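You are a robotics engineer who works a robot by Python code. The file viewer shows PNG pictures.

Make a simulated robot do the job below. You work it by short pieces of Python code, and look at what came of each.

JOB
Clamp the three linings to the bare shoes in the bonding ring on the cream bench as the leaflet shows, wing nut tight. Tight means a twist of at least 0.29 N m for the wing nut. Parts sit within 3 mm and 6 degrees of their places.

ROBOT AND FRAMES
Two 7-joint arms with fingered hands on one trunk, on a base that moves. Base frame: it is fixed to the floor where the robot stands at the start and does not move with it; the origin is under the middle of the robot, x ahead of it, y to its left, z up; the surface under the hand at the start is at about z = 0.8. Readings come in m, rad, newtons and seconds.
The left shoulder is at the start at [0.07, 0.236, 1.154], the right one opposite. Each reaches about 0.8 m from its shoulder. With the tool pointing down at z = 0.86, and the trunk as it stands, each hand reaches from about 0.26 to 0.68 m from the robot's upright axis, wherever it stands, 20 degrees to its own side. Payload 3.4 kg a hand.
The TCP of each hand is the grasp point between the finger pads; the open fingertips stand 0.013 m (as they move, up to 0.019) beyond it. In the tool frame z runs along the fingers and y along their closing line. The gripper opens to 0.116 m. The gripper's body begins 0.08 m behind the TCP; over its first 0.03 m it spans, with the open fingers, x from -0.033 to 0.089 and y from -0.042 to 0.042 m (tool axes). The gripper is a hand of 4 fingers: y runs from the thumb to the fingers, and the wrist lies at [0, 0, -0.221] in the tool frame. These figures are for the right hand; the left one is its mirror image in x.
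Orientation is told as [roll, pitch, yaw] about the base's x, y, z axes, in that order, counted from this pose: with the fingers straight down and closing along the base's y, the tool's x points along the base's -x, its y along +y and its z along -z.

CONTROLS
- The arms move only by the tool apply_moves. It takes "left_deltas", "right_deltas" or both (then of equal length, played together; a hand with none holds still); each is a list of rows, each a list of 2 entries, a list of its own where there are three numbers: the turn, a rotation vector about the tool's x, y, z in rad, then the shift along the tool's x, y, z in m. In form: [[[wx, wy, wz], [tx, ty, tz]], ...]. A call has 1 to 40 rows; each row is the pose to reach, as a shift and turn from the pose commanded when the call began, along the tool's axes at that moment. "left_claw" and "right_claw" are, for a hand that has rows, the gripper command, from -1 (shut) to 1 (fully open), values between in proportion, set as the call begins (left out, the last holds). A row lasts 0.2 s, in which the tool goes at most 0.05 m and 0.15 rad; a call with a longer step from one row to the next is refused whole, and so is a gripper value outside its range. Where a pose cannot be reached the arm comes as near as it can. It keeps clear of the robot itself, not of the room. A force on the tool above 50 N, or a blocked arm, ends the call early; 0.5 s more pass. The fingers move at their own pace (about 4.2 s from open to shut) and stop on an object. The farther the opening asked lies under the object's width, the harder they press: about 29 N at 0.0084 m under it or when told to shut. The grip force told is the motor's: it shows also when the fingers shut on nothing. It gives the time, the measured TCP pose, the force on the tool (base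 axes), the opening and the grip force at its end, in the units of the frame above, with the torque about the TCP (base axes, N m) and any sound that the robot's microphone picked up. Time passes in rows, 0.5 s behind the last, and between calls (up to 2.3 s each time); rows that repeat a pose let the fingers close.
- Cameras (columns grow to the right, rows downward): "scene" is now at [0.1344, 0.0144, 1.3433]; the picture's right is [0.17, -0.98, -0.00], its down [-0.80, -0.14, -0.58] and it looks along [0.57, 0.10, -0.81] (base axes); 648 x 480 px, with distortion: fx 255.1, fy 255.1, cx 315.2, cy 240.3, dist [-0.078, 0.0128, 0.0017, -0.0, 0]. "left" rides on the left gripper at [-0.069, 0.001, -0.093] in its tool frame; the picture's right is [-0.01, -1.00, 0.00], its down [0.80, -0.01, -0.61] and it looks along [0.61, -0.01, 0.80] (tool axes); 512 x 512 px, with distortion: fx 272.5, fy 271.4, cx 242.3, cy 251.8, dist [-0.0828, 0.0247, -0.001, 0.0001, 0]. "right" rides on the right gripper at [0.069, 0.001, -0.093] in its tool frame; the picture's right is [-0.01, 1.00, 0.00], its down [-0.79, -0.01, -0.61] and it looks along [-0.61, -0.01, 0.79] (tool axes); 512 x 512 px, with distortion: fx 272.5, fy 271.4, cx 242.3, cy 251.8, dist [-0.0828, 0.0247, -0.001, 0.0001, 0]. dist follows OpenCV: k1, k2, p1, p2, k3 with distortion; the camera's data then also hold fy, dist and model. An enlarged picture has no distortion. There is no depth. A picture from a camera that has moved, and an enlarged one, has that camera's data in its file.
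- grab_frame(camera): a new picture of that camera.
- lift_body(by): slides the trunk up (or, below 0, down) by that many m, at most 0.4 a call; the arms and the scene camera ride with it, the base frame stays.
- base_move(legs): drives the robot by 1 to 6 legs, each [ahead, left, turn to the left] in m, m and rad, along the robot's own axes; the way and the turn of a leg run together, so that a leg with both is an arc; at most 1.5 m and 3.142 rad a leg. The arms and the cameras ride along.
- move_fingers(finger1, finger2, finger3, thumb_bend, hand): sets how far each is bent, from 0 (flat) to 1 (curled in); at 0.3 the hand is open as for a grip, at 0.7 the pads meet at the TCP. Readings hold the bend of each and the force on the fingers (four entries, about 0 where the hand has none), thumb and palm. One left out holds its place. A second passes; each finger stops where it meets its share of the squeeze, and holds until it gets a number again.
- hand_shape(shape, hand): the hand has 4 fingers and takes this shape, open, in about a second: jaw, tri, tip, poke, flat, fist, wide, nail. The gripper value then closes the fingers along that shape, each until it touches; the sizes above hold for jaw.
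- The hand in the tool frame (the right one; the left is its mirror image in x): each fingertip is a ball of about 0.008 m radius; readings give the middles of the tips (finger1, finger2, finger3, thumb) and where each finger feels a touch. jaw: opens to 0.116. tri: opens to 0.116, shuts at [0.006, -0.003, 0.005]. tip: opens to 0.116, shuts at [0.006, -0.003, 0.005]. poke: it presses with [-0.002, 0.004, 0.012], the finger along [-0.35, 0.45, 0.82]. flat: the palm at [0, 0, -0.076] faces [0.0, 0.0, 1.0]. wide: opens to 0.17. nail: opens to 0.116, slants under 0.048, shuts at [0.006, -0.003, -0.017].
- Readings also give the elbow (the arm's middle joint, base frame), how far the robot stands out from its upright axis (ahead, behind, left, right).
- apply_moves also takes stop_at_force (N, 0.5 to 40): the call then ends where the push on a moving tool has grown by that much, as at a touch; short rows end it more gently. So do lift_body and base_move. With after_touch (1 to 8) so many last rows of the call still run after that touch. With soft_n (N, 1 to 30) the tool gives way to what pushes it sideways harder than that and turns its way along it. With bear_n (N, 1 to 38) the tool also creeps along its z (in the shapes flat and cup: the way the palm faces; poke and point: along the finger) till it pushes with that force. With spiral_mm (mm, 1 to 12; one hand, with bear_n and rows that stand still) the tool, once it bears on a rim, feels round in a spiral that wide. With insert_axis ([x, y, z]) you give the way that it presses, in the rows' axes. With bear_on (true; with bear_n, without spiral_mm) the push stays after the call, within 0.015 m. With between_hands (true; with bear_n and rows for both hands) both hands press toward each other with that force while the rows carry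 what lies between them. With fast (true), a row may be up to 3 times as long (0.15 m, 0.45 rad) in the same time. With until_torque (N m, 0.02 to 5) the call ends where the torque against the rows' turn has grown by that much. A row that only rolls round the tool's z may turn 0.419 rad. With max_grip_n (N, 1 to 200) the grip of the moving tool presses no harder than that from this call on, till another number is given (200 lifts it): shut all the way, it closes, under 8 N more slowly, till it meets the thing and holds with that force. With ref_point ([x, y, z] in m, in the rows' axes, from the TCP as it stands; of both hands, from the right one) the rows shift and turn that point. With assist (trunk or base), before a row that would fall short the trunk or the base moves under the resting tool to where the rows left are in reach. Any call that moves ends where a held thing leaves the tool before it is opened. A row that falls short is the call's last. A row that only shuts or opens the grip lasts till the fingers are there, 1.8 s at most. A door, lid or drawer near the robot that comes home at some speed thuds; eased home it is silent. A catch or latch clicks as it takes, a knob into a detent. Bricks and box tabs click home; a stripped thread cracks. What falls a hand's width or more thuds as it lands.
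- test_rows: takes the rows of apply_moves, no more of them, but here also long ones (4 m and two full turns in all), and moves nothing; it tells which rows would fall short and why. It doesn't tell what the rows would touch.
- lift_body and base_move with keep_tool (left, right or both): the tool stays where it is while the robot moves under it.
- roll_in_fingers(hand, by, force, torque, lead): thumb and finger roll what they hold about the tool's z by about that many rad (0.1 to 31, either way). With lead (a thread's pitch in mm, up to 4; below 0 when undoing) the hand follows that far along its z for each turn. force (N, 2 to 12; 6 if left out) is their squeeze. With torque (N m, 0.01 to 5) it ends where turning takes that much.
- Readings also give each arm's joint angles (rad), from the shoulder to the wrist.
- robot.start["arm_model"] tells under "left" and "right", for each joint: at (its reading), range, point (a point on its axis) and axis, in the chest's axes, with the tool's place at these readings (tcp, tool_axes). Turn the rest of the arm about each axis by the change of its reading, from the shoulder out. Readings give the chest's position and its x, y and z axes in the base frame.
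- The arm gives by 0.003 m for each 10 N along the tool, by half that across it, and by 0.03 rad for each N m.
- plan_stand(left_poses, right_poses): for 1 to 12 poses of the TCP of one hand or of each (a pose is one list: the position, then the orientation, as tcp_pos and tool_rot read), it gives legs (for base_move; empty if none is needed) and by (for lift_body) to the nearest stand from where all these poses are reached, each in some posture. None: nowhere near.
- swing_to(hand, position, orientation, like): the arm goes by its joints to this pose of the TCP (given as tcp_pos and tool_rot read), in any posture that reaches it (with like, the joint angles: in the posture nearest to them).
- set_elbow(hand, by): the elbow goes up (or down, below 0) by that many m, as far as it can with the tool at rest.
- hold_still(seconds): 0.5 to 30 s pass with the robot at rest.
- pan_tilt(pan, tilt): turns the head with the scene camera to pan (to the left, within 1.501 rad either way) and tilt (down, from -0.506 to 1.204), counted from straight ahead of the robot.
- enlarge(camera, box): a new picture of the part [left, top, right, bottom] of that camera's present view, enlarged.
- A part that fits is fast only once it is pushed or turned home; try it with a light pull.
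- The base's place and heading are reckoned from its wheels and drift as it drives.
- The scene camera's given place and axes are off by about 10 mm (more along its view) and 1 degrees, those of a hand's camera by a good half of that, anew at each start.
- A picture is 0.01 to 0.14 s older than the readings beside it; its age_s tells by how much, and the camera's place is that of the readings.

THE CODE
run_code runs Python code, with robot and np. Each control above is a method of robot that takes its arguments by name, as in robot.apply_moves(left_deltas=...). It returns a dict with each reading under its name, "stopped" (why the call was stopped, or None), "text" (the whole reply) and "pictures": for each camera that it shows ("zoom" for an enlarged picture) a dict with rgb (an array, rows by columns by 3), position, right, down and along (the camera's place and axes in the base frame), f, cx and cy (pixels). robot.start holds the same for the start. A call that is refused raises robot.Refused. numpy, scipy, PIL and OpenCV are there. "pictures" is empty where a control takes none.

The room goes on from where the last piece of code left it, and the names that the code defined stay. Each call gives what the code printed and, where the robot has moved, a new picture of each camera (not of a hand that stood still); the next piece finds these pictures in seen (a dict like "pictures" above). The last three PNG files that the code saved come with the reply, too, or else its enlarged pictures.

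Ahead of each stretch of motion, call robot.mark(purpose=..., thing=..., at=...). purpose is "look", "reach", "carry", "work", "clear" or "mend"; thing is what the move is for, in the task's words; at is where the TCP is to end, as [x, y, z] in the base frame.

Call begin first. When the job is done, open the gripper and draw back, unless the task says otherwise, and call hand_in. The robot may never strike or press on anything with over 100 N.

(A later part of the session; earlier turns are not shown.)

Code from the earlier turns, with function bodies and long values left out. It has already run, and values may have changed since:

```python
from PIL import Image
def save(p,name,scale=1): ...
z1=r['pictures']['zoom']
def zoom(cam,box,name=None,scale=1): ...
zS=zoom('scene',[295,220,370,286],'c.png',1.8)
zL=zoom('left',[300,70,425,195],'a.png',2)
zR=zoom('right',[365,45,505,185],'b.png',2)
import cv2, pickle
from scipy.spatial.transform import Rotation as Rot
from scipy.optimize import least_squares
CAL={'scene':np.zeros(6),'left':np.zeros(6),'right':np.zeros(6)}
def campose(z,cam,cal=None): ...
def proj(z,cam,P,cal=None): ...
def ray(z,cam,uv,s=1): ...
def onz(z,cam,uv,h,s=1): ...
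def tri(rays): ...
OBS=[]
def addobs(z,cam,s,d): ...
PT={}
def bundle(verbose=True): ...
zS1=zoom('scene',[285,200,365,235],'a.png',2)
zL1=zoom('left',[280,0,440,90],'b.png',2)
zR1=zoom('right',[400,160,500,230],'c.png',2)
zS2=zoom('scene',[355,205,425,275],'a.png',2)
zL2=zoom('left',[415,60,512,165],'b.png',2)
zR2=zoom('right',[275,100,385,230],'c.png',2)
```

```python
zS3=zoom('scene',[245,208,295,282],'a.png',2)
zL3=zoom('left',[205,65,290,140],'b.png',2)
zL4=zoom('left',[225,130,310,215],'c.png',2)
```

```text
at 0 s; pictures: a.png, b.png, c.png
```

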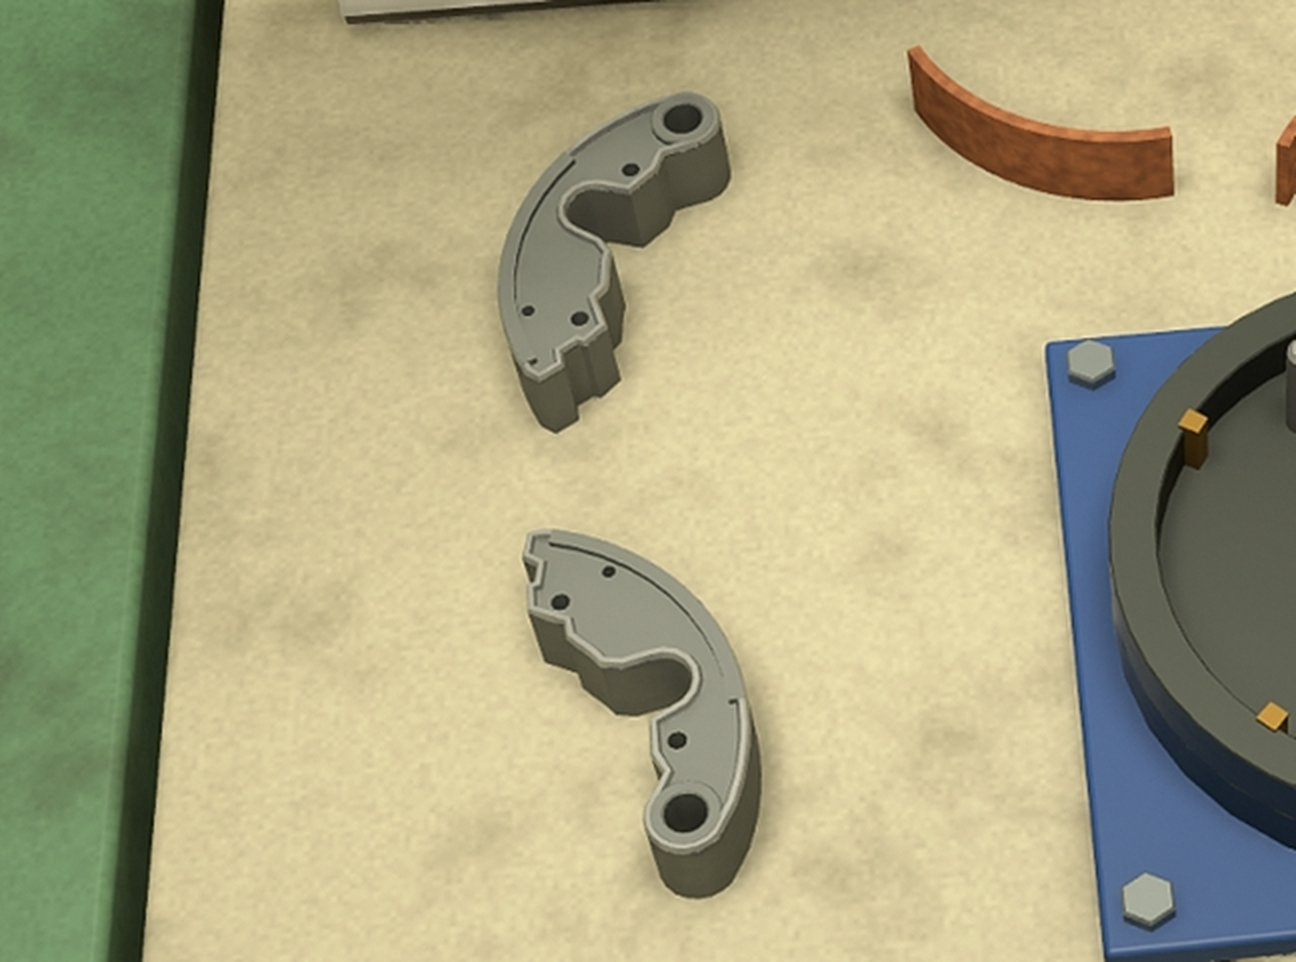

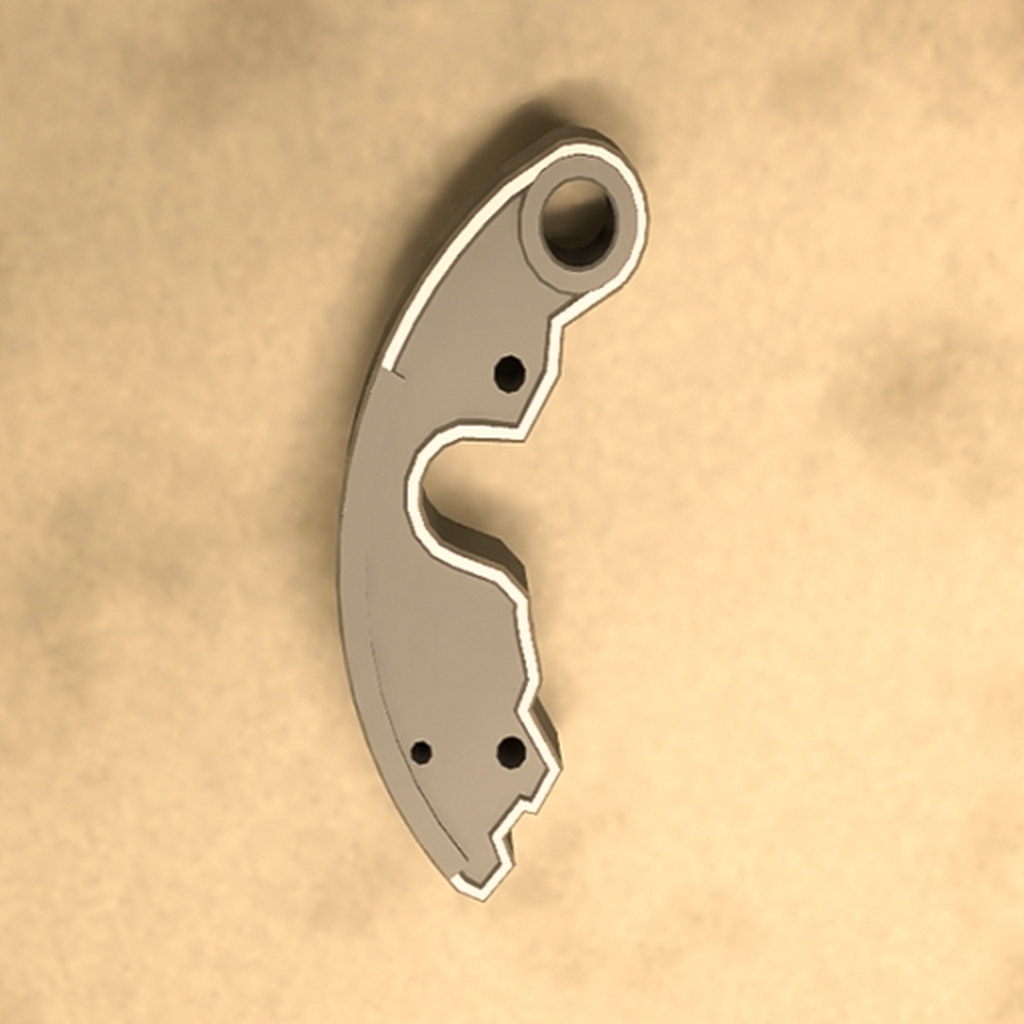

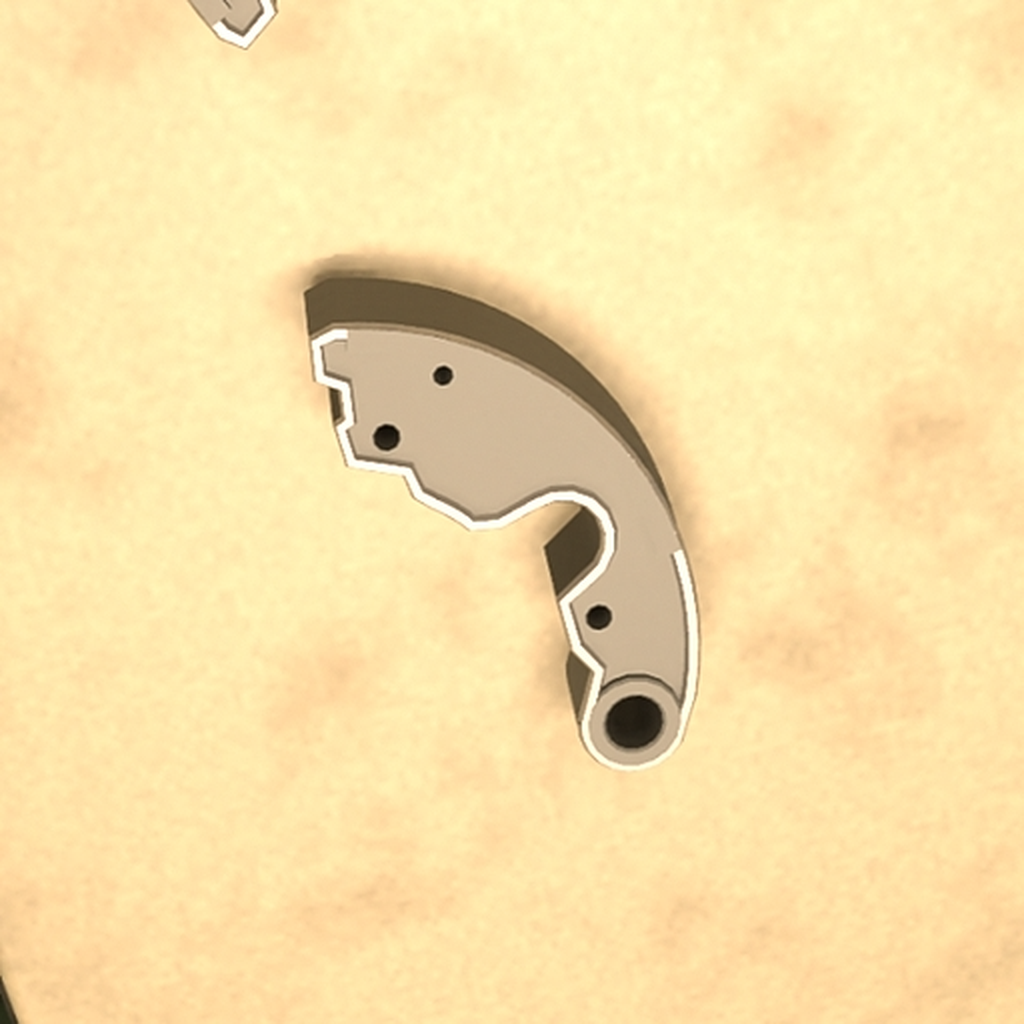

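```python
addobs(zS1,'scene',2,dict(L1a=(88,387),L1b=(409,491),L2a=(549,507),L2b=(846,368),N=(1062,427)))
addobs(zL1,'left',2,dict(L1a=(45,514),L1b=(323,587),L2a=(434,584),L2b=(718,337),N=(890,337)))
addobs(zR1,'right',2,dict(L1a=(865,567),L1b=(543,495),L2a=(392,500)))
addobs(zS2,'scene',2,dict(L3a=(433,544),L3b=(537,824),K=(809,592),S3e=(481,344),S3a=(526,299),S3b=(541,149),S3c=(595,160)))
addobs(zL2,'left',2,dict(L3a=(321,566),L3b=(281,934),K=(769,646),S3e=(535,186),S3a=(640,66)))
addobs(zR2,'right',2,dict(L3a=(649,437),L3b=(603,87),K=(309,416),S3e=(552,696),S3a=(495,760),S3b=(452,933),S3c=(401,931)))
addobs(zS3,'scene',2,dict(S1e=(683,118),S1a=(631,169),S1b=(580,318),S1c=(528,311),S2e=(685,812),S2a=(677,740),S2b=(560,602),S2c=(608,572)))
addobs(zL3,'left',2,dict(S1e=(578,223),S1a=(510,373),S1b=(511,752),S1c=(421,752)))
addobs(zL4,'left',2,dict(S2e=(634,721),S2a=(599,617),S2b=(386,437),S2c=(443,375)))
bundle()
def height_below(z,cam,uv,P,s):
    o,d=ray(z,cam,uv,s); t=((P[:2]-o[:2])@d[:2])/(d[:2]@d[:2]); return (o+t*d)
print('lining bottom',height_below(zS1,'scene',(548,581),PT['L2a'],2),height_below(zR1,'right',(466,447),PT['L1b'],2),height_below(zR2,'right',(568,67),PT['L3b'],2))
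print('stud base',height_below(zS,'scene',(556,408),PT['C'],1.8))
print('B3 base',height_below(zS,'scene',(828,444),onz(zS,'scene',(836,409),PT['B3'][2],1.8),1.8))
```

```text
rms 0.3569472301387853
{'scene': array([-0.0071, -0.0005, -0.0071,  0.0021, -0.0086, -0.0057]), 'left': array([ 0.0023, -0.0008, -0.0026,  0.0005,  0.0026,  0.0056]), 'right': array([ 0.0002, -0.001 ,  0.0014,  0.0007,  0.006 , -0.0011])}
B1 [0.5194 0.0784 0.8322]
B2 [0.5117 0.0117 0.8319]
B3 [ 0.4795 -0.0022  0.8315]
B4 [0.4258 0.0377 0.831 ]
B5 [0.4297 0.0725 0.8312]
B6 [0.4913 0.0991 0.8319]
C [0.4758 0.0494 0.8686]
FL [0.517  0.1258 0.8107]
FR [0.5526 0.009  0.8107]
K [ 0.5082 -0.1227  0.8327]
L1a [0.5849 0.1792 0.8201]
L1b [0.5723 0.1199 0.8201]
L2a [0.5731 0.0962 0.8199]
L2b [0.613  0.051  0.8204]
L3a [ 0.5165 -0.0579  0.8189]
L3b [ 0.4601 -0.0788  0.8183]
N [0.6137 0.0128 0.8121]
NL [0.4003 0.0902 0.8096]
NR [ 0.4358 -0.0265  0.8094]
P1 [0.504  0.0793 0.8428]
P2 [0.4881 0.0103 0.8421]
P3 [0.436  0.0588 0.842 ]
S1a [0.5429 0.2295 0.8188]
S1b [0.5035 0.2286 0.8183]
S1c [0.5034 0.2395 0.8182]
S1e [0.5574 0.2223 0.8202]
S2a [0.4126 0.1819 0.8171]
S2b [0.4377 0.2124 0.8174]
S2c [0.4459 0.2052 0.8174]
S2e [0.3977 0.1758 0.8181]
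S3a [ 0.5797 -0.0731  0.8179]
S3b [ 0.619  -0.0747  0.8184]
S3c [ 0.6184 -0.0855  0.8181]
S3e [ 0.5657 -0.0649  0.819 ]
lining bottom [0.5731 0.096  0.8003] [0.5725 0.1198 0.8008] [ 0.4603 -0.0789  0.7997]
stud base [0.4758 0.0494 0.8199]
B3 base [ 0.4774 -0.0022  0.8193]
at 0 s; pictures: none, as the robot has not moved
```

```python
from PIL import ImageDraw
def ortho(z,cam,c,h,half=0.07,res=10000,grid=True):
    n=int(2*half*res); j,i=np.meshgrid(np.arange(n),np.arange(n))
    X=c[0]+half-i/res; Y=c[1]+half-j/res
    uv=proj(z,cam,np.c_[X.ravel(),Y.ravel(),np.full(n*n,h)]).astype(np.float32).reshape(n,n,2)
    im=cv2.remap(z['rgb'],uv[...,0],uv[...,1],cv2.INTER_CUBIC)
    return im
def o2px(c,half,res,p): return (float((c[1]+half-p[1])*res),float((c[0]+half-p[0])*res))
C=np.mean([PT[k] for k in ['P1','P2','P3']],0); print(C)
for k in ['P1','P2','P3','B1','B2','B3','B4','B5','B6','FL','FR','NR','NL']:
    d=PT[k]-C; print(k,round(1000*np.hypot(*d[:2]),2),round(np.degrees(np.arctan2(d[1],d[0])),2))
for k in '123': print(k,np.linalg.norm(PT['L%sa'%k]-PT['L%sb'%k]))
# ring top: fit z and radius to rim pixels
def fitcirc(obs,h0):
    def f(x): return [np.hypot(*(onz(z,c,uv,x[0],s)-C)[:2])-x[1] for z,c,uv,s in obs]
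    s=least_squares(f,[h0,.05],x_scale=.001); return s.x,s.fun*1000
print('inner',fitcirc([(zS,'scene',p,1.8) for p in [(552,150),(276,380),(520,620),(700,588)]]+[(zL,'left',p,2) for p in [(625,314),(258,690),(838,510),(450,893)]]+[(zR,'right',p,2) for p in [(866,435),(400,885),(240,710)]],.83))
print('outer',fitcirc([(zS,'scene',p,1.8) for p in [(552,113),(229,380),(565,666),(889,385)]]+[(zL,'left',p,2) for p in [(650,257),(888,490),(460,934)]]+[(zR,'right',p,2) for p in [(926,410),(400,927)]],.83))
print('floor',fitcirc([(zS,'scene',p,1.8) for p in [(552,183),(700,225)]]+[(zL,'left',p,2) for p in [(806,500),(670,785)]]+[(zR,'right',p,2) for p in [(820,440),(400,866)]],.82))
Image.fromarray(ortho(zL,'left',C,0.8305)).save('a.png')
zA=zoom('scene',[333,155,393,205])
src=np.array([(435,180),(670,271),(679,407),(471,574),(350,529),(324,272)],float)/1.6
dst=np.array([o2px(C,.07,10000,PT['B%d'%i]) for i in range(1,7)])
H,_=cv2.findHomography(src,dst); LEAF=cv2.warpPerspective(zA['rgb'],H,(1400,1400),flags=cv2.INTER_CUBIC); Image.fromarray(LEAF).save('b.png')
cS1=(PT['S1e']+PT['S1c'])/2
Image.fromarray(ortho(zL3,'left',cS1,0.8195,half=.05)).save('c.png')
```

```text
[0.476  0.0495 0.8423]
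P1 40.84 46.82
P2 40.95 -72.91
P3 41.06 166.82
B1 52.08 33.66
B2 51.98 -46.59
B3 51.78 -86.16
B4 51.58 -166.81
B5 51.74 153.57
B6 51.93 72.92
FL 86.62 61.76
FR 86.61 -27.89
NR 85.98 -117.86
NL 85.97 151.75
1 0.060632259139907274
2 0.06026000251493476
3 0.06014390847543593
inner (array([0.8309, 0.0528]), array([ 0.2416,  0.03  ,  0.2838, -1.1395,  0.2728,  0.1176,  0.2187, -0.4375, -0.5781,  0.5441,  0.4467]))
outer (array([0.8309, 0.0617]), array([ 0.5697, -0.0287,  0.067 , -0.0438,  0.1108, -0.0648, -0.5353, -0.3197,  0.2447]))
floor (array([0.8196, 0.0528]), array([ 0.664 , -0.4063, -0.1935,  0.0321, -0.443 ,  0.3467]))
at 0 s; pictures: a.png, b.png, c.png
```

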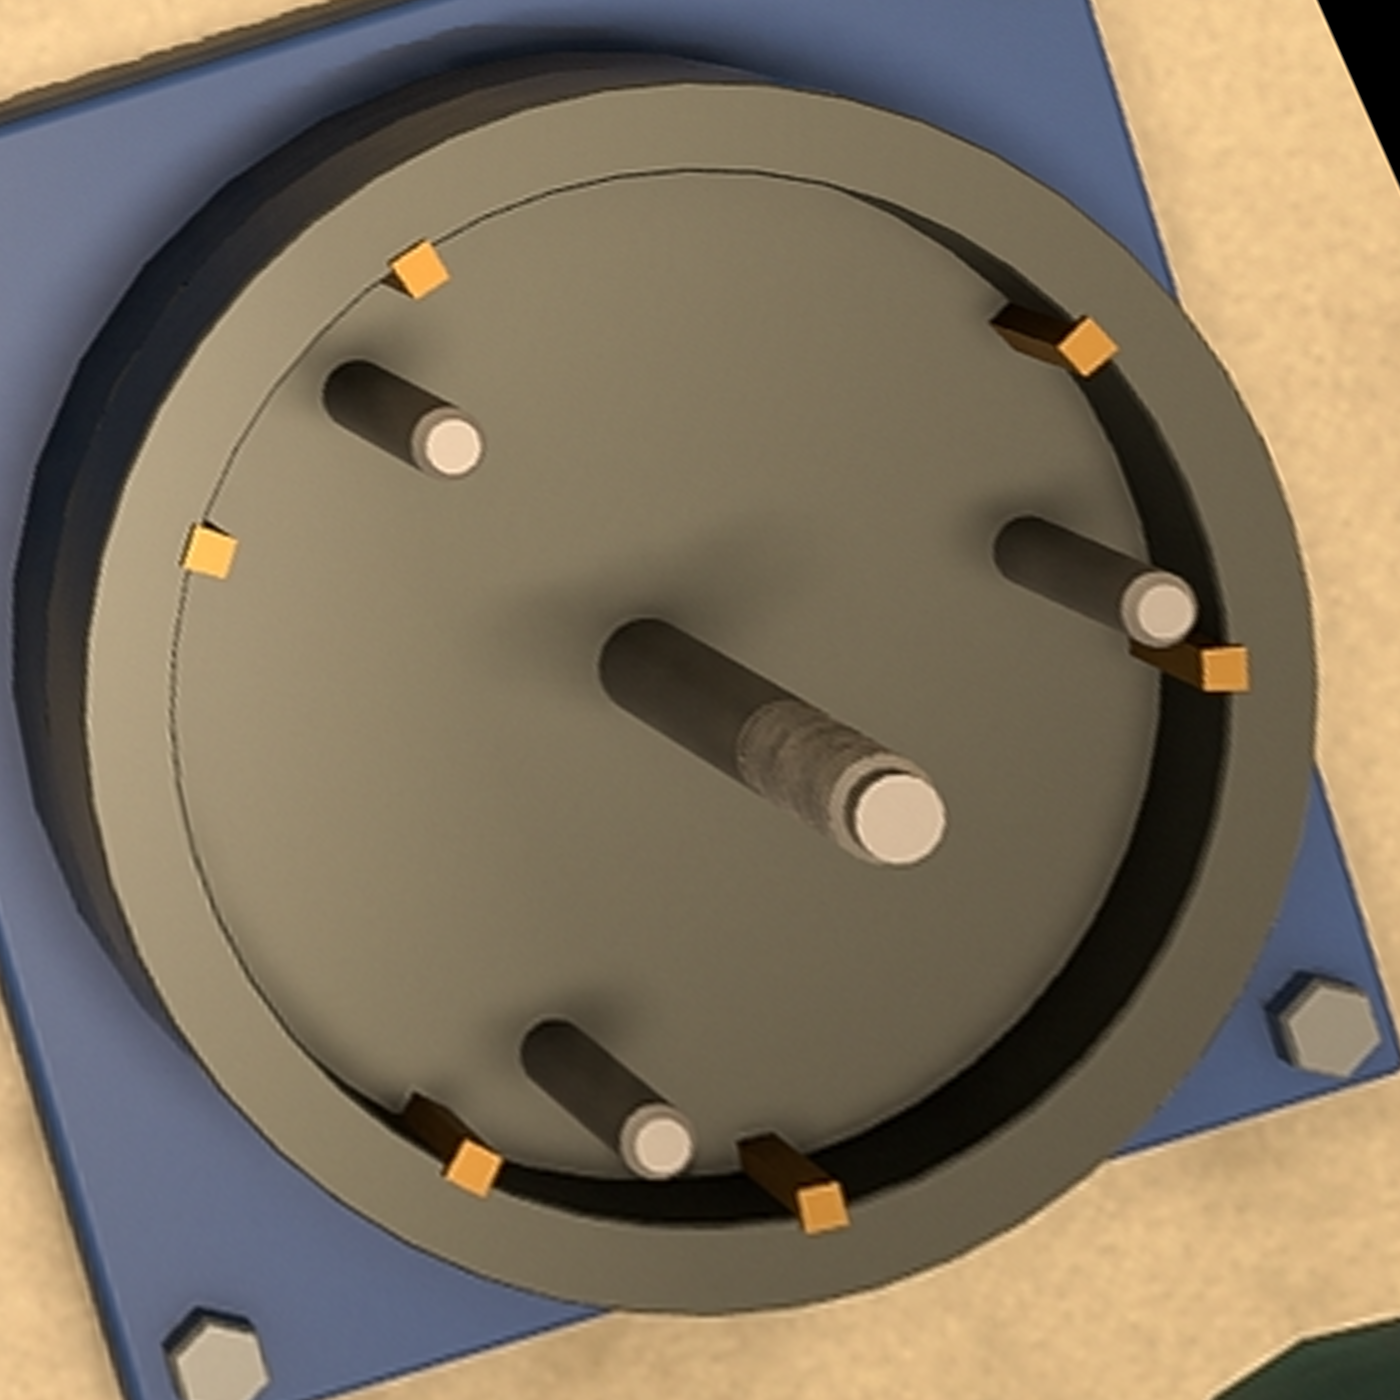

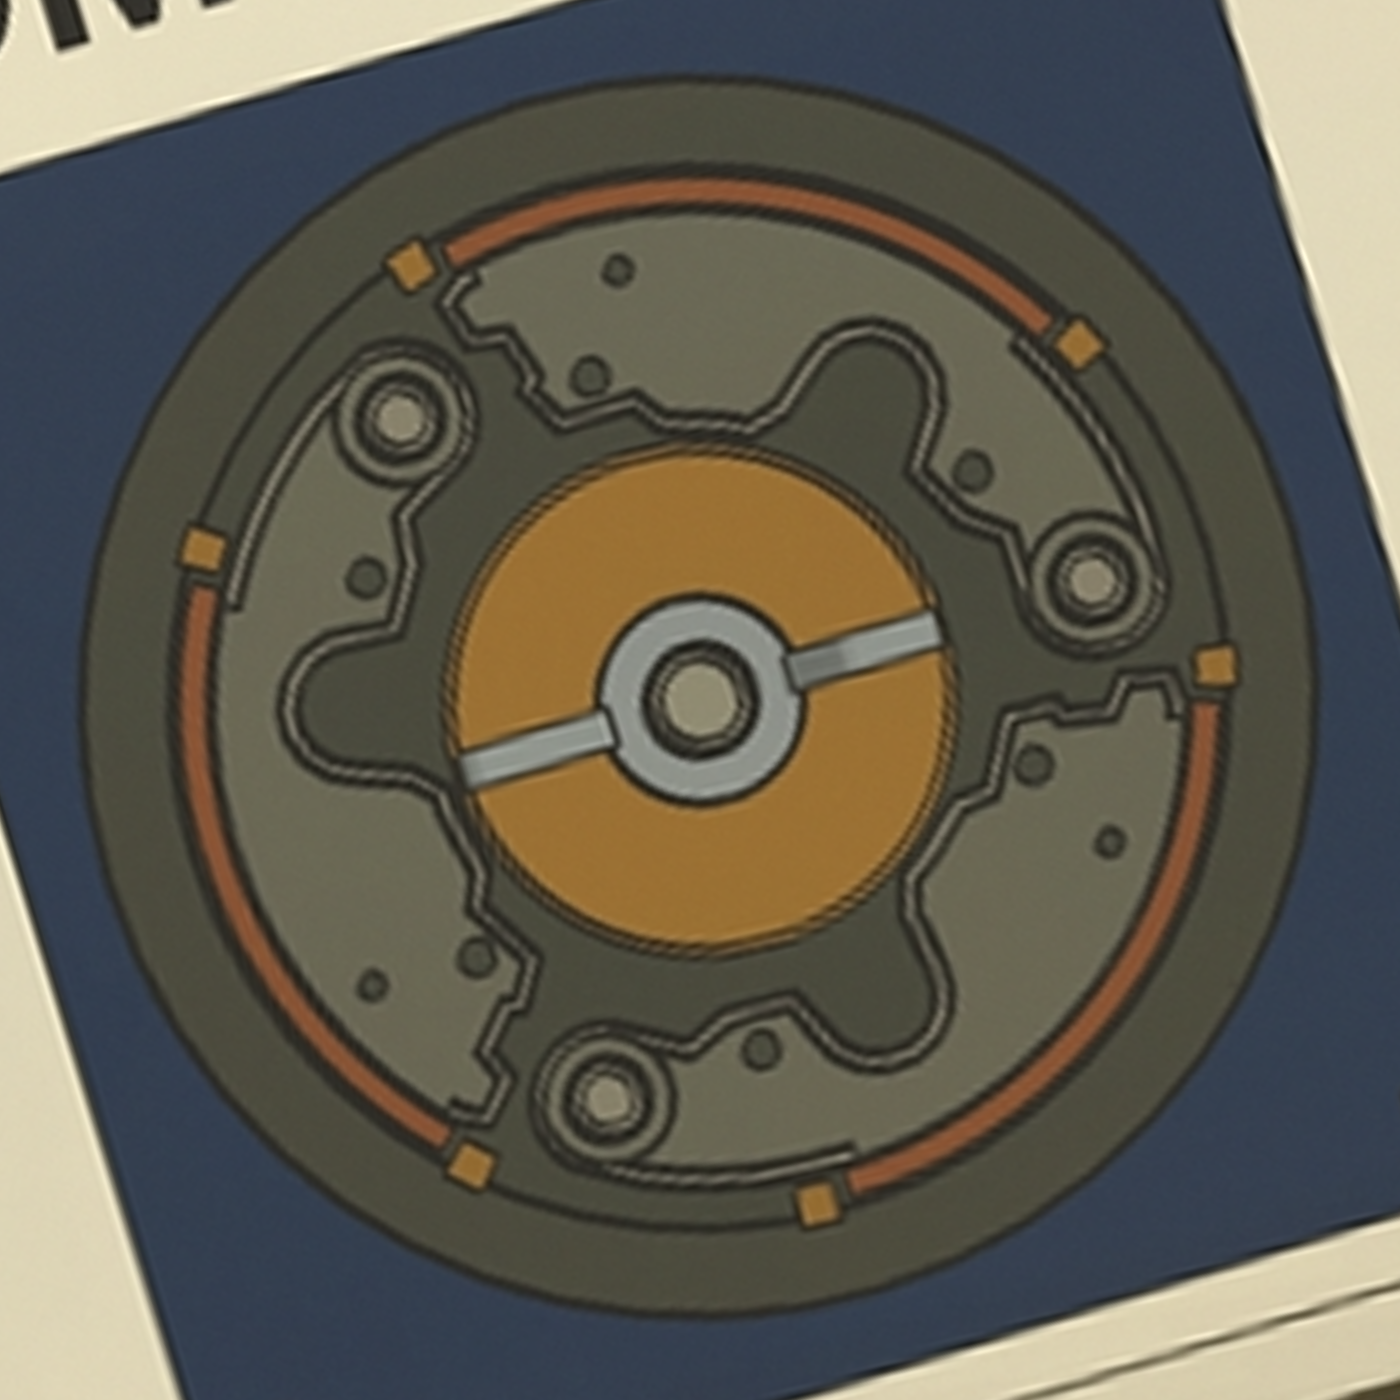

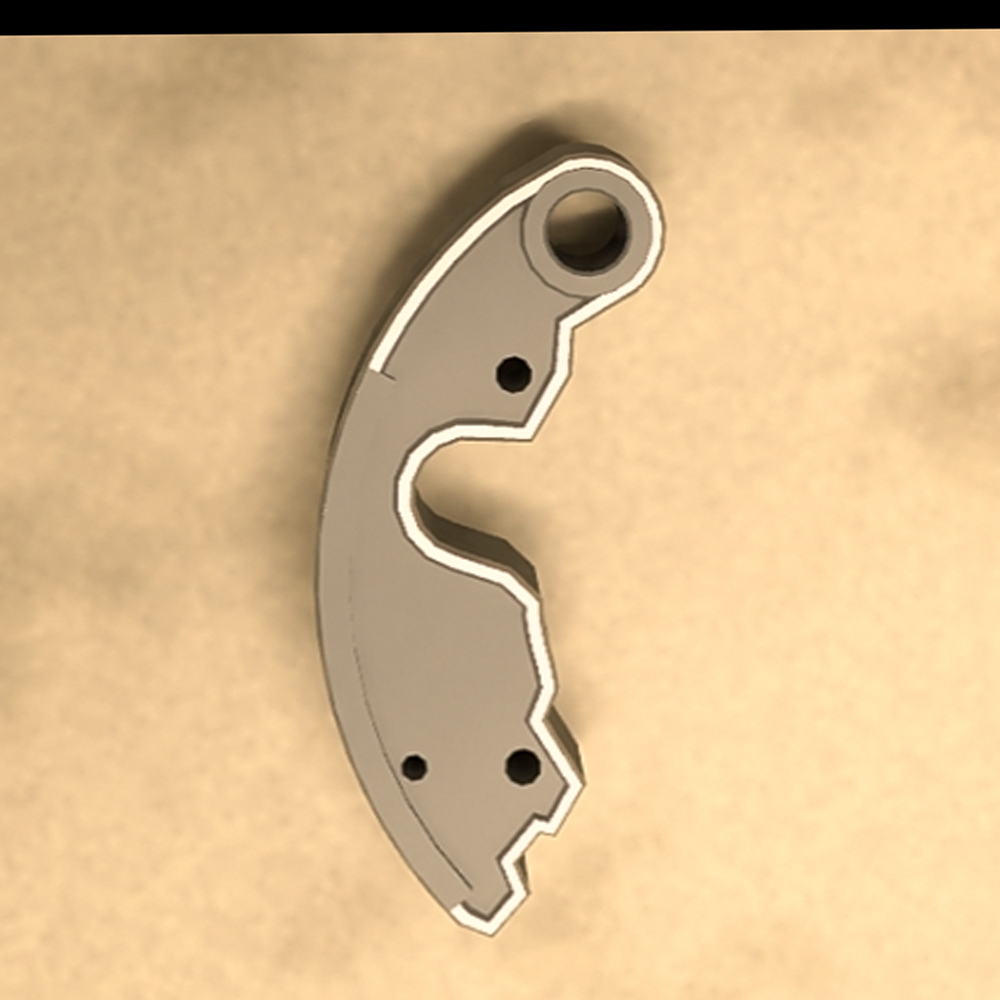

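```python
print('leaflet bottom',onz(z1,'scene',(92,477),.801),onz(z1,'scene',(593,438),.801))
a=onz(z1,'scene',(92,477),.801); b=onz(z1,'scene',(593,438),.801); e=(b-a)/np.linalg.norm(b-a)
for uv,p in (((18,53),a),((623,24),b)):
    o,d=ray(z1,'scene',uv); t=((p-o)@e)/(d@e); print('top',o+t*d)
zz=zoom('scene',[200,280,460,440],'a.png',2)
def Rdown(psi): return Rot.from_euler('z',psi).as_matrix()@np.diag([-1.,1,-1])
D=np.radians
print(robot.plan_stand(left_poses=[[.6,.08,.82,0,0,D(-48.6)],[.57,.152,.82,0,0,D(78)],[.445,.01,.845,0,0,D(143.5)],[.527,.044,.845,0,0,D(-96.5)],[.41,.18,.82,0,0,D(20)]],right_poses=[[.614,.013,.815,0,0,0],[.456,.096,.845,0,0,D(23.5)],[.58,-.073,.82,0,0,0]]))
```

```text
leaflet bottom [0.5887 0.3133 0.801 ] [ 0.7091 -0.0935  0.801 ]
top [0.7339 0.3563 1.0644]
top [ 0.8503 -0.0517  1.0648]
{'stopped': None, 'text': 'legs: [[0.15, -0.075, 0.0], [0.0, 0.0, 0.262]]\nby: 0.0', 'legs': [[0.15, -0.075, 0.0], [0.0, 0.0, 0.262]], 'by': 0.0, 'pictures': {}}
at 0 s; pictures: scene, a.png
```

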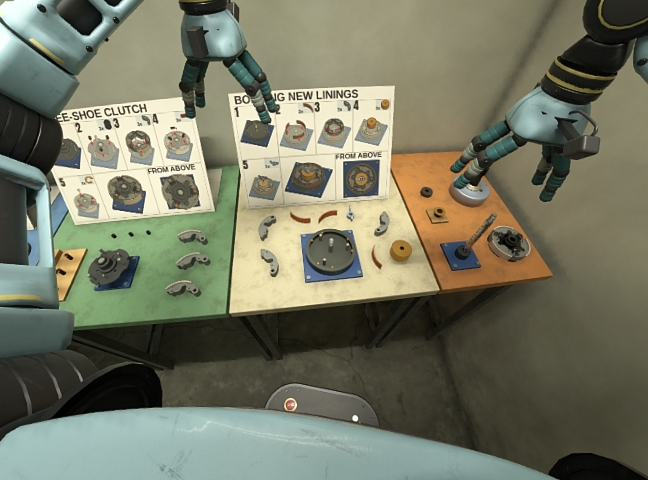

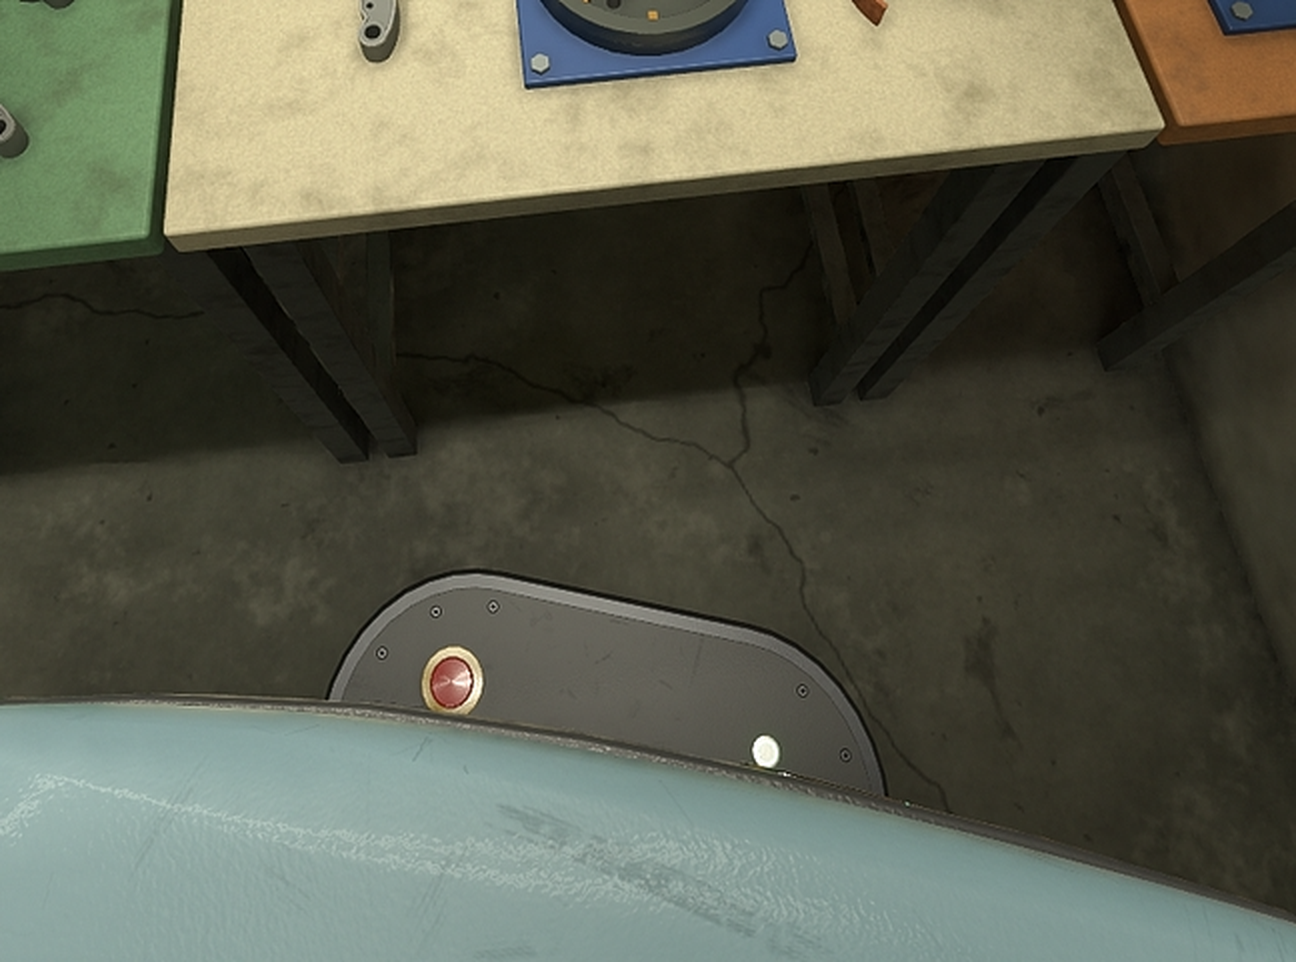

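```python
for n,uv,h in [('legL',(415,455),0),('legL2',(388,457),0),('legR',(815,407),0),('base',(480,570),.25),('base',(760,626),.25),('base',(328,695),.25),('base',(390,600),.25),('base',(886,795),.25),('benchL',(165,235),.8),('benchR',(1163,125),.8)]: print(n,onz(zz,'scene',uv,h,2))
AM=robot.start['arm_model']
def fk(hand,q):
    m=AM[hand]; R=np.eye(3); t=np.zeros(3); pts=[]
    for i in range(7):
        p=np.array(m['point'][i]); a=np.array(m['axis'][i]); pts.append(R@p+t)
        Ri=Rot.from_rotvec(a/np.linalg.norm(a)*(q[i]-m['at'][i])).as_matrix()
        t=t+R@(p-Ri@p); R=R@Ri
    return R@np.array(m['tcp'])+t, R@np.array(m['tool_axes']).T, pts
def ik(hand,p,R,base=(0,0,0),q0=None,dz=0):
    Rb=Rot.from_euler('z',base[2]).as_matrix(); pc=Rb.T@(np.array(p)-[base[0]+.004,base[1],1.1536+dz]); Rc=Rb.T@R
    rg=np.array(AM[hand]['range']); q0=np.clip(np.array(AM[hand]['at'] if q0 is None else q0),rg[:,0]+.01,rg[:,1]-.01)
    def f(q):
        a,b,_=fk(hand,q); return np.r_[(a-pc)*100,Rot.from_matrix(b.T@Rc).as_rotvec()*20,(q-q0)*.03]
    s=least_squares(f,q0,bounds=(rg[:,0],rg[:,1])); return s.x,round(np.linalg.norm(s.fun[:3])*10,1),round(np.linalg.norm(s.fun[3:6])/20,3)
for base in [(0.08,0,0),(0.10,0.0,0.15),(0.11,0.02,0.2)]:
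    print(base)
    for n,h,p,psi in [('L2','left',[.6,.08,.82],-48.6),('A','left',[.527,.044,.845],-96.5),('L2','left',[.6,.08,.82],131.4),('A','left',[.527,.044,.845],83.5),('L1','left',[.57,.152,.82],78),('B','left',[.445,.01,.845],143.5),('L2','right',[.6,.08,.82],-48.6),('A','right',[.527,.044,.845],-96.5),('N','right',[.614,.013,.81],0),('L3','right',[.485,-.06,.82],20),('C','right',[.456,.096,.845],23)]:
        print(n,h,psi,*ik(h,p,Rdown(D(psi)),base))
```

```text
legL [0.3376 0.2317 0.    ]
legL2 [0.3306 0.2588 0.    ]
legR [ 0.461  -0.1738  0.    ]
base [0.2263 0.119  0.25  ]
base [ 0.2293 -0.1063  0.25  ]
base [0.1234 0.2143 0.25  ]
base [0.1928 0.1846 0.25  ]
base [ 0.1405 -0.2071  0.25  ]
benchL [0.2847 0.2469 0.8   ]
benchR [ 0.4279 -0.219   0.8   ]
(0.08, 0, 0)
L2 left -48.6 [ 1.3751  0.3786 -1.6478  1.3345 -1.7124  1.3863 -1.4429] 0.0 0.0
A left -96.5 [ 1.4293  0.4174 -1.6751  1.6628 -1.713   1.4239 -1.9923] 0.0 0.0
L2 left 131.4 [ 1.2596  0.3782 -1.4789  1.3351 -1.8436  1.4816  1.6786] 0.0 0.0
A left 83.5 [ 1.2945  0.421  -1.5188  1.663  -1.8244  1.5338  1.127 ] 0.0 0.0
L1 left 78 [ 1.2909  0.6609 -1.5515  1.6063 -1.7958  1.4291  0.75  ] 0.0 0.0
B left 143.5 [ 1.0067  0.3505 -1.3135  1.9072 -2.0583  1.7739  2.3708] 0.0 0.0
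L2 right -48.6 [ 1.3004 -0.2254 -1.5212  0.7102  1.3173 -1.4449  0.2224] 0.0 0.0
A right -96.5 [ 1.1896  0.1038 -1.3917  1.4071  1.1769 -1.6373  1.3692] 0.0 0.0
N right 0 [ 1.2898  0.0167 -1.5348  0.9419  1.3267 -1.4334 -0.6339] 0.0 0.0
L3 right 20 [ 1.227   0.521  -1.5535  1.8466  1.2448 -1.5054 -0.5862] 0.0 0.0
C right 23 [ 1.2966 -0.0069 -1.5786  1.5114  1.3006 -1.5493 -0.4501] 0.0 0.0
(0.1, 0.0, 0.15)
L2 left -48.6 [ 1.375   0.1669 -1.6596  1.2194 -1.7098  1.3935 -1.4955] 0.0 0.0
A left -96.5 [ 1.4286  0.2212 -1.6824  1.5712 -1.7079  1.43   -2.0376] 0.0 0.0
L2 left 131.4 [ 1.2708  0.1686 -1.5052  1.2201 -1.851   1.4847  1.6267] 0.0 0.0
A left 83.5 [ 1.2986  0.2266 -1.5379  1.5714 -1.833   1.5431  1.0809] 0.0 0.0
L1 left 78 [ 1.2914  0.4572 -1.5541  1.5149 -1.8134  1.4528  0.7108] 0.0 0.0
B left 143.5 [ 0.9908  0.1743 -1.3407  1.829  -2.1036  1.806   2.3071] 0.0 0.0
L2 right -48.6 [ 1.2465  0.1308 -1.4676  1.1862  1.2534 -1.506   0.4765] 0.0 0.0
A right -96.5 [ 1.1106  0.3385 -1.3297  1.6832  1.1501 -1.6893  1.5301] 0.0 0.0
N right 0 [ 1.25    0.3452 -1.5049  1.3404  1.2891 -1.4618 -0.4202] 0.0 0.0
L3 right 20 [ 1.1849  0.7567 -1.5445  2.0767  1.2125 -1.4995 -0.4407] 0.0 0.0
C right 23 [ 1.2661  0.1932 -1.5579  1.7442  1.2716 -1.5771 -0.2743] 0.0 0.0
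(0.11, 0.02, 0.2)
L2 left -48.6 [ 1.3725  0.0444 -1.6681  1.1519 -1.708   1.3964 -1.4898] 0.0 0.0
A left -96.5 [ 1.4265  0.0973 -1.6874  1.506  -1.7038  1.4329 -2.0288] 0.0 0.0
L2 left 131.4 [ 1.275   0.0474 -1.5234  1.1527 -1.8518  1.4829  1.6336] 0.0 0.0
A left 83.5 [ 1.3005  0.1038 -1.5521  1.5062 -1.8354  1.5447  1.0901] 0.0 0.0
L1 left 78 [ 1.2887  0.3443 -1.5592  1.4762 -1.8252  1.4649  0.7346] 0.0 0.0
B left 143.5 [ 0.9837  0.0534 -1.3642  1.7591 -2.1295  1.8162  2.3068] 0.0 0.0
L2 right -48.6 [ 1.2106  0.3048 -1.4403  1.3944  1.2328 -1.5299  0.5514] 0.0 0.0
A right -96.5 [ 1.0717  0.4856 -1.3054  1.8386  1.1542 -1.6983  1.5805] 0.0 0.0
N right 0 [ 1.2248  0.5148 -1.4904  1.5185  1.2776 -1.4661 -0.3638] 0.0 0.0
L3 right 20 [ 1.1664  0.9134 -1.5494  2.1982  1.1976 -1.4765 -0.42  ] 0.0 0.0
C right 23 [ 1.244   0.3271 -1.5485  1.8976  1.2543 -1.5908 -0.2085] 0.0 0.0
at 0 s; pictures: none, as the robot has not moved
```

```python
robot.mark(purpose='reach',thing='first lining',at=[0.60,0.24,1.14])
r=robot.base_move(legs=[[0.085,0,0]]); ST=r; print(r['text'])
```

```text
time: 1.9
left_tcp_pos: [0.5999, 0.2399, 1.1426]
left_tool_rot: [0.0, 0.002, 0.001]
left_contact_force: [1.1, 0.3, -0.1]
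left_wrist_torque: [0.0, 0.01, 0.01]
left_opening: 0.1161
left_grasp_force: 0.1
left_shape: jaw
left_bend: [0.3, 0.3, 0.3, 0.3]
left_finger forces: [0.1, 0.0, 0.0, 0.0, 0.0, 0.0]
left_fingertips: [[-0.0185, 0.0659, 0.0046], [0.019, 0.0657, 0.0056], [0.0181, -0.0656, 0.0049], [-0.0188, -0.0661, 0.0054]]
left_joint angles: [1.892, 0.702, -1.379, 1.328, -1.412, 2.012, -0.883]
left_elbow: [0.3681, 0.3908, 1.2277]
right_tcp_pos: [0.5535, -0.2065, 1.0991]
right_tool_rot: [0.0, 0.001, -0.003]
right_contact_force: [0.7, 0.9, 0.2]
right_wrist_torque: [0.02, 0.0, 0.03]
right_opening: 0.1157
right_grasp_force: 0.1
right_shape: jaw
right_bend: [0.3, 0.3, 0.3, 0.3]
right_finger forces: [0.1, 0.0, 0.0, 0.0, 0.1, 0.0]
right_fingertips: [[0.019, 0.0661, 0.0054], [-0.0187, 0.0658, 0.0051], [-0.0201, -0.0663, 0.0052], [0.0205, -0.066, 0.0053]]
right_joint angles: [1.684, 0.773, -1.197, 1.663, 1.703, -2.012, -0.637]
right_elbow: [0.3634, -0.407, 1.1915]
trunk travel left (down, up): [-0.661, 0.279]
robot x, y, heading: [0.0824, 0.0014, -0.003]
stands out: [0.611, 0.263, 0.461, 0.482]
chest position: [0.0871, 0.0002, 1.1541]
chest axes: [[1.0, -0.001, -0.0024], [0.001, 1.0, 0.0], [0.0024, 0.0, 1.0]]
head pan, tilt: [0.176, 0.949]
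at 2 s; pictures: scene, right, left
```

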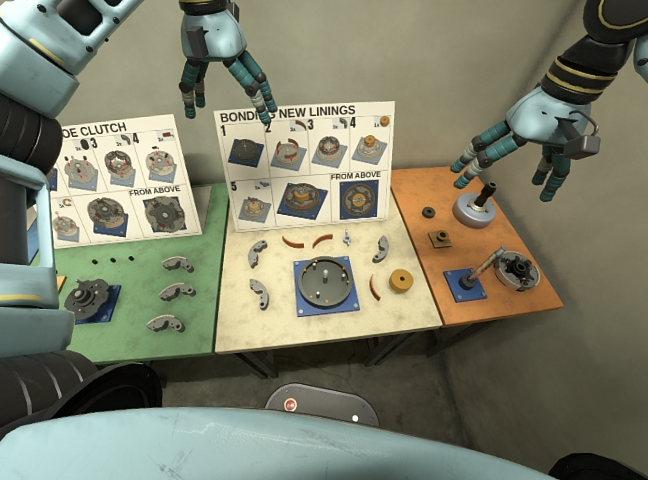

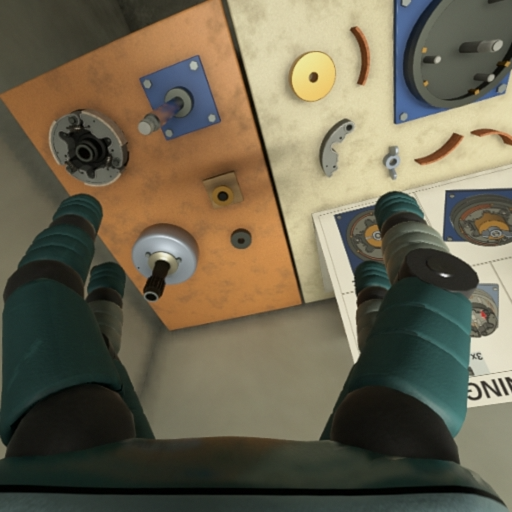

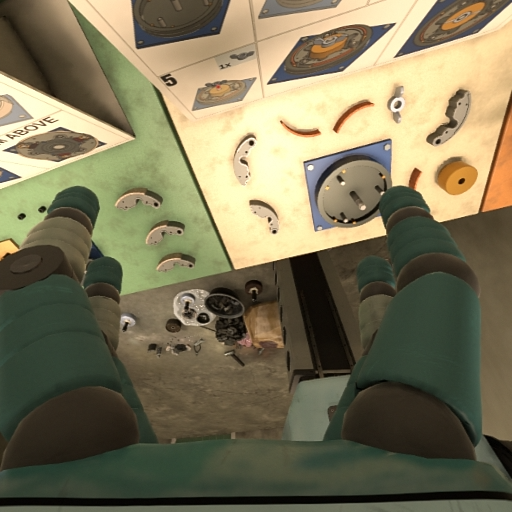

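```python
INTR={'scene':(255.1,255.1,315.2,240.3,[-0.078,0.0128,0.0017,0,0],648,480),'left':(272.5,271.4,242.3,251.8,[-0.0828,0.0247,-0.001,0.0001,0],512,512)}
INTR['right']=INTR['left']
def full(cam): return robot.grab_frame(camera=cam)['pictures'][cam]
def fullpx(z,cam,P):
    o,R=campose(z,cam); q=(np.atleast_2d(P)-o)@R; fx,fy,cx,cy,dist,W,Hh=INTR[cam]
    uv,_=cv2.projectPoints(q,np.zeros(3),np.zeros(3),np.array([[fx,0,cx],[0,fy,cy],[0,0,1]]),np.array(dist,float)); return np.squeeze(uv)
def look(cam,P,half,fz=None):
    fz=fz or full(cam); P=np.array(P); W,Hh=INTR[cam][5:]
    uv=fullpx(fz,cam,np.array([P+half*np.array([np.cos(a),np.sin(a),0]) for a in np.arange(8)*np.pi/4]))
    lo=np.clip(uv.min(0),0,[W-20,Hh-20]); hi=np.clip(uv.max(0),lo+20,[W,Hh])
    return zoom(cam,[int(lo[0]),int(lo[1]),int(hi[0]),int(hi[1])])
def fsize(n):
    if n[0]=='B': return 19.5
    if n[0]=='P': return 20.
    if n=='C': return 49.
    if n in('FL','FR','NL','NR'): return 62.
    if n[0]=='S': return {'e':52.,'a':9.5,'b':9.5,'c':4.8}[n[2]]
    if n=='K': return 95.
def detect(z,cam,n,P=None,tol=22):
    P=PT[n] if P is None else P; half=.008; res=10000
    uv=proj(z,cam,P); Hh,W=z['rgb'].shape[:2]
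    if not(12<uv[0]<W-12 and 12<uv[1]<Hh-12): return None,None
    im=ortho(z,cam,P,P[2],half,res); g=cv2.GaussianBlur(im,(0,0),1).astype(float)
    yy,xx=np.mgrid[:160,:160]; rr=np.hypot(yy-80,xx-80); A=fsize(n)*100; r0=np.sqrt(A/np.pi)
    lum=g.mean(2) if n[0]!='B' else g[...,0]*1.0+g[...,1]*.5-g[...,2]*1.2
    if n[0] in 'SK': lum=-lum
    sm=cv2.GaussianBlur(lum,(0,0),r0*.4); sm2=np.where(rr<30,sm,-1e9); i,j=np.unravel_index(sm2.argmax(),sm.shape)
    r2=np.hypot(yy-i,xx-j); fg=np.median(lum[r2<r0*.5])
    if n in('FL','FR','NL','NR'):
        col=np.median(g[r2<r0*.5],0); m=np.abs(g-col).max(2)<tol
    else:
        bg=np.percentile(lum[(r2>r0*1.1)&(r2<r0*1.35)],85 if n[0] in 'PC' else 70); m=lum>(fg+bg)/2
    k,lab=cv2.connectedComponents(m.astype(np.uint8),connectivity=4); m=(lab==lab[i,j])&m
    ok=0.65<m.sum()/A<1.35
    vis=im.copy(); cs,_=cv2.findContours(m.astype(np.uint8),cv2.RETR_EXTERNAL,cv2.CHAIN_APPROX_NONE)
    if ok:
        ci,cj=yy[m].mean(),xx[m].mean(); ok=np.hypot(yy[m]-ci,xx[m]-cj).max()<r0*1.45
    cv2.drawContours(vis,cs,-1,(0,255,0) if ok else (255,0,0),1); cv2.putText(vis,n,(2,14),0,.5,(255,0,255),1); cv2.circle(vis,(80,80),1,(255,0,0),-1)
    if not ok: return None,vis
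    return np.array([P[0]+half-ci/res,P[1]+half-cj/res,P[2]]),vis
FIX=['P1','P2','P3','C','B1','B2','B3','B4','B5','B6','FL','FR','NL','NR']
def sheet(vs,name,w=7):
    vs=[v for v in vs if v is not None]
    while len(vs)%w: vs.append(np.zeros_like(vs[0]))
    Image.fromarray(np.vstack([np.hstack(vs[i:i+w]) for i in range(0,len(vs),w)])).save(name)
def scan(cam,names,name='a.png',half=.03):
    fz=full(cam); vs=[]; out=[]; zs=[]; W,Hh=INTR[cam][5:]
    for n in names:
        u=fullpx(fz,cam,PT[n]); o,R=campose(fz,cam); q=(PT[n]-o)@R
        if not(5<u[0]<W-5 and 5<u[1]<Hh-5) or q[2]<.4*np.linalg.norm(q): continue
        z=None
        for t in zs:
            uv=proj(t,cam,np.array([PT[n]+[a,b,0] for a in(-.007,.007) for b in(-.007,.007)]))
            if uv.min()>0 and (uv.max(0)<[W,Hh]).all(): z=t
        if z is None: z=look(cam,PT[n],half,fz); zs.append(z)
        p,v=detect(z,cam,n); vs.append(v)
        if p is not None: out.append(({k:w for k,w in z.items() if k!='rgb'},cam,n,proj(z,cam,p))); print(n,np.round((p-PT[n])[:2]*1000,1),end='; ')
    print(); sheet(vs,name); return out
SH=[f'S{i}{k}' for i in '123' for k in 'abc']
n1=scan('scene',FIX+SH+['K'],'a.png'); n2=scan('left',FIX+SH+['K'],'b.png'); n3=scan('right',FIX+SH+['K'],'c.png')
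```

```text
P1 [-0.9 -0.5]; P2 [-1.  -0.8]; P3 [-0.9 -0.8]; C [-1.2 -0.8]; B1 [-1.2 -0.7]; B2 [-1.3 -0.7]; B3 [-1.1 -0.7]; B4 [-1.2 -0.8]; B5 [-1.1 -0.7]; B6 [-1.2 -0.6]; FL [-0.7 -0.6]; FR [-0.8 -0.6]; NL [-0.9 -0.7]; NR [-0.9 -0.7]; S1a [-1.5 -0.7]; S1b [-1.4 -0.8]; S1c [-1.2 -0.8]; S2a [-1.1 -0.9]; S2b [-1.1 -0.9]; S2c [-1.1 -0.9]; S3a [-1.4 -0.4]; S3b [-1.5 -0.3]; S3c [-1.4 -0.4]; K [-1.4 -0.4]; 
P1 [0.1 0.3]; P3 [0.1 0. ]; C [0.1 0.3]; B1 [-0.   0.2]; B2 [-0.1  0.3]; B4 [-0.1  0.3]; B5 [0.1 0.2]; B6 [-0.1  0.2]; FL [-0.4 -0.2]; FR [-0.4  0. ]; NL [-0.3  0.1]; S1a [-0.1 -0.1]; S1b [ 0.  -0.2]; S1c [-0.  -0.3]; S2a [ 0.4 -0. ]; S2b [ 0.2 -0.2]; S2c [ 0.2 -0.2]; S3a [-0.2  0.8]; S3b [-0.2  1. ]; S3c [-0.3  0.8]; K [0.1 1.1]; 
P1 [-0.2  0.1]; P2 [-0.3  0. ]; C [-0.2 -0.4]; B1 [-0.4 -0.4]; B2 [-0.4 -0.2]; B3 [-0.2 -0.2]; FL [-0.5  0.1]; FR [-0.4  0.2]; S3a [-0.6  0.1]; S3b [-0.8 -0.1]; S3c [-0.8  0. ]; K [-0.4  0.4];
at 2 s; pictures: a.png, b.png, c.png
```

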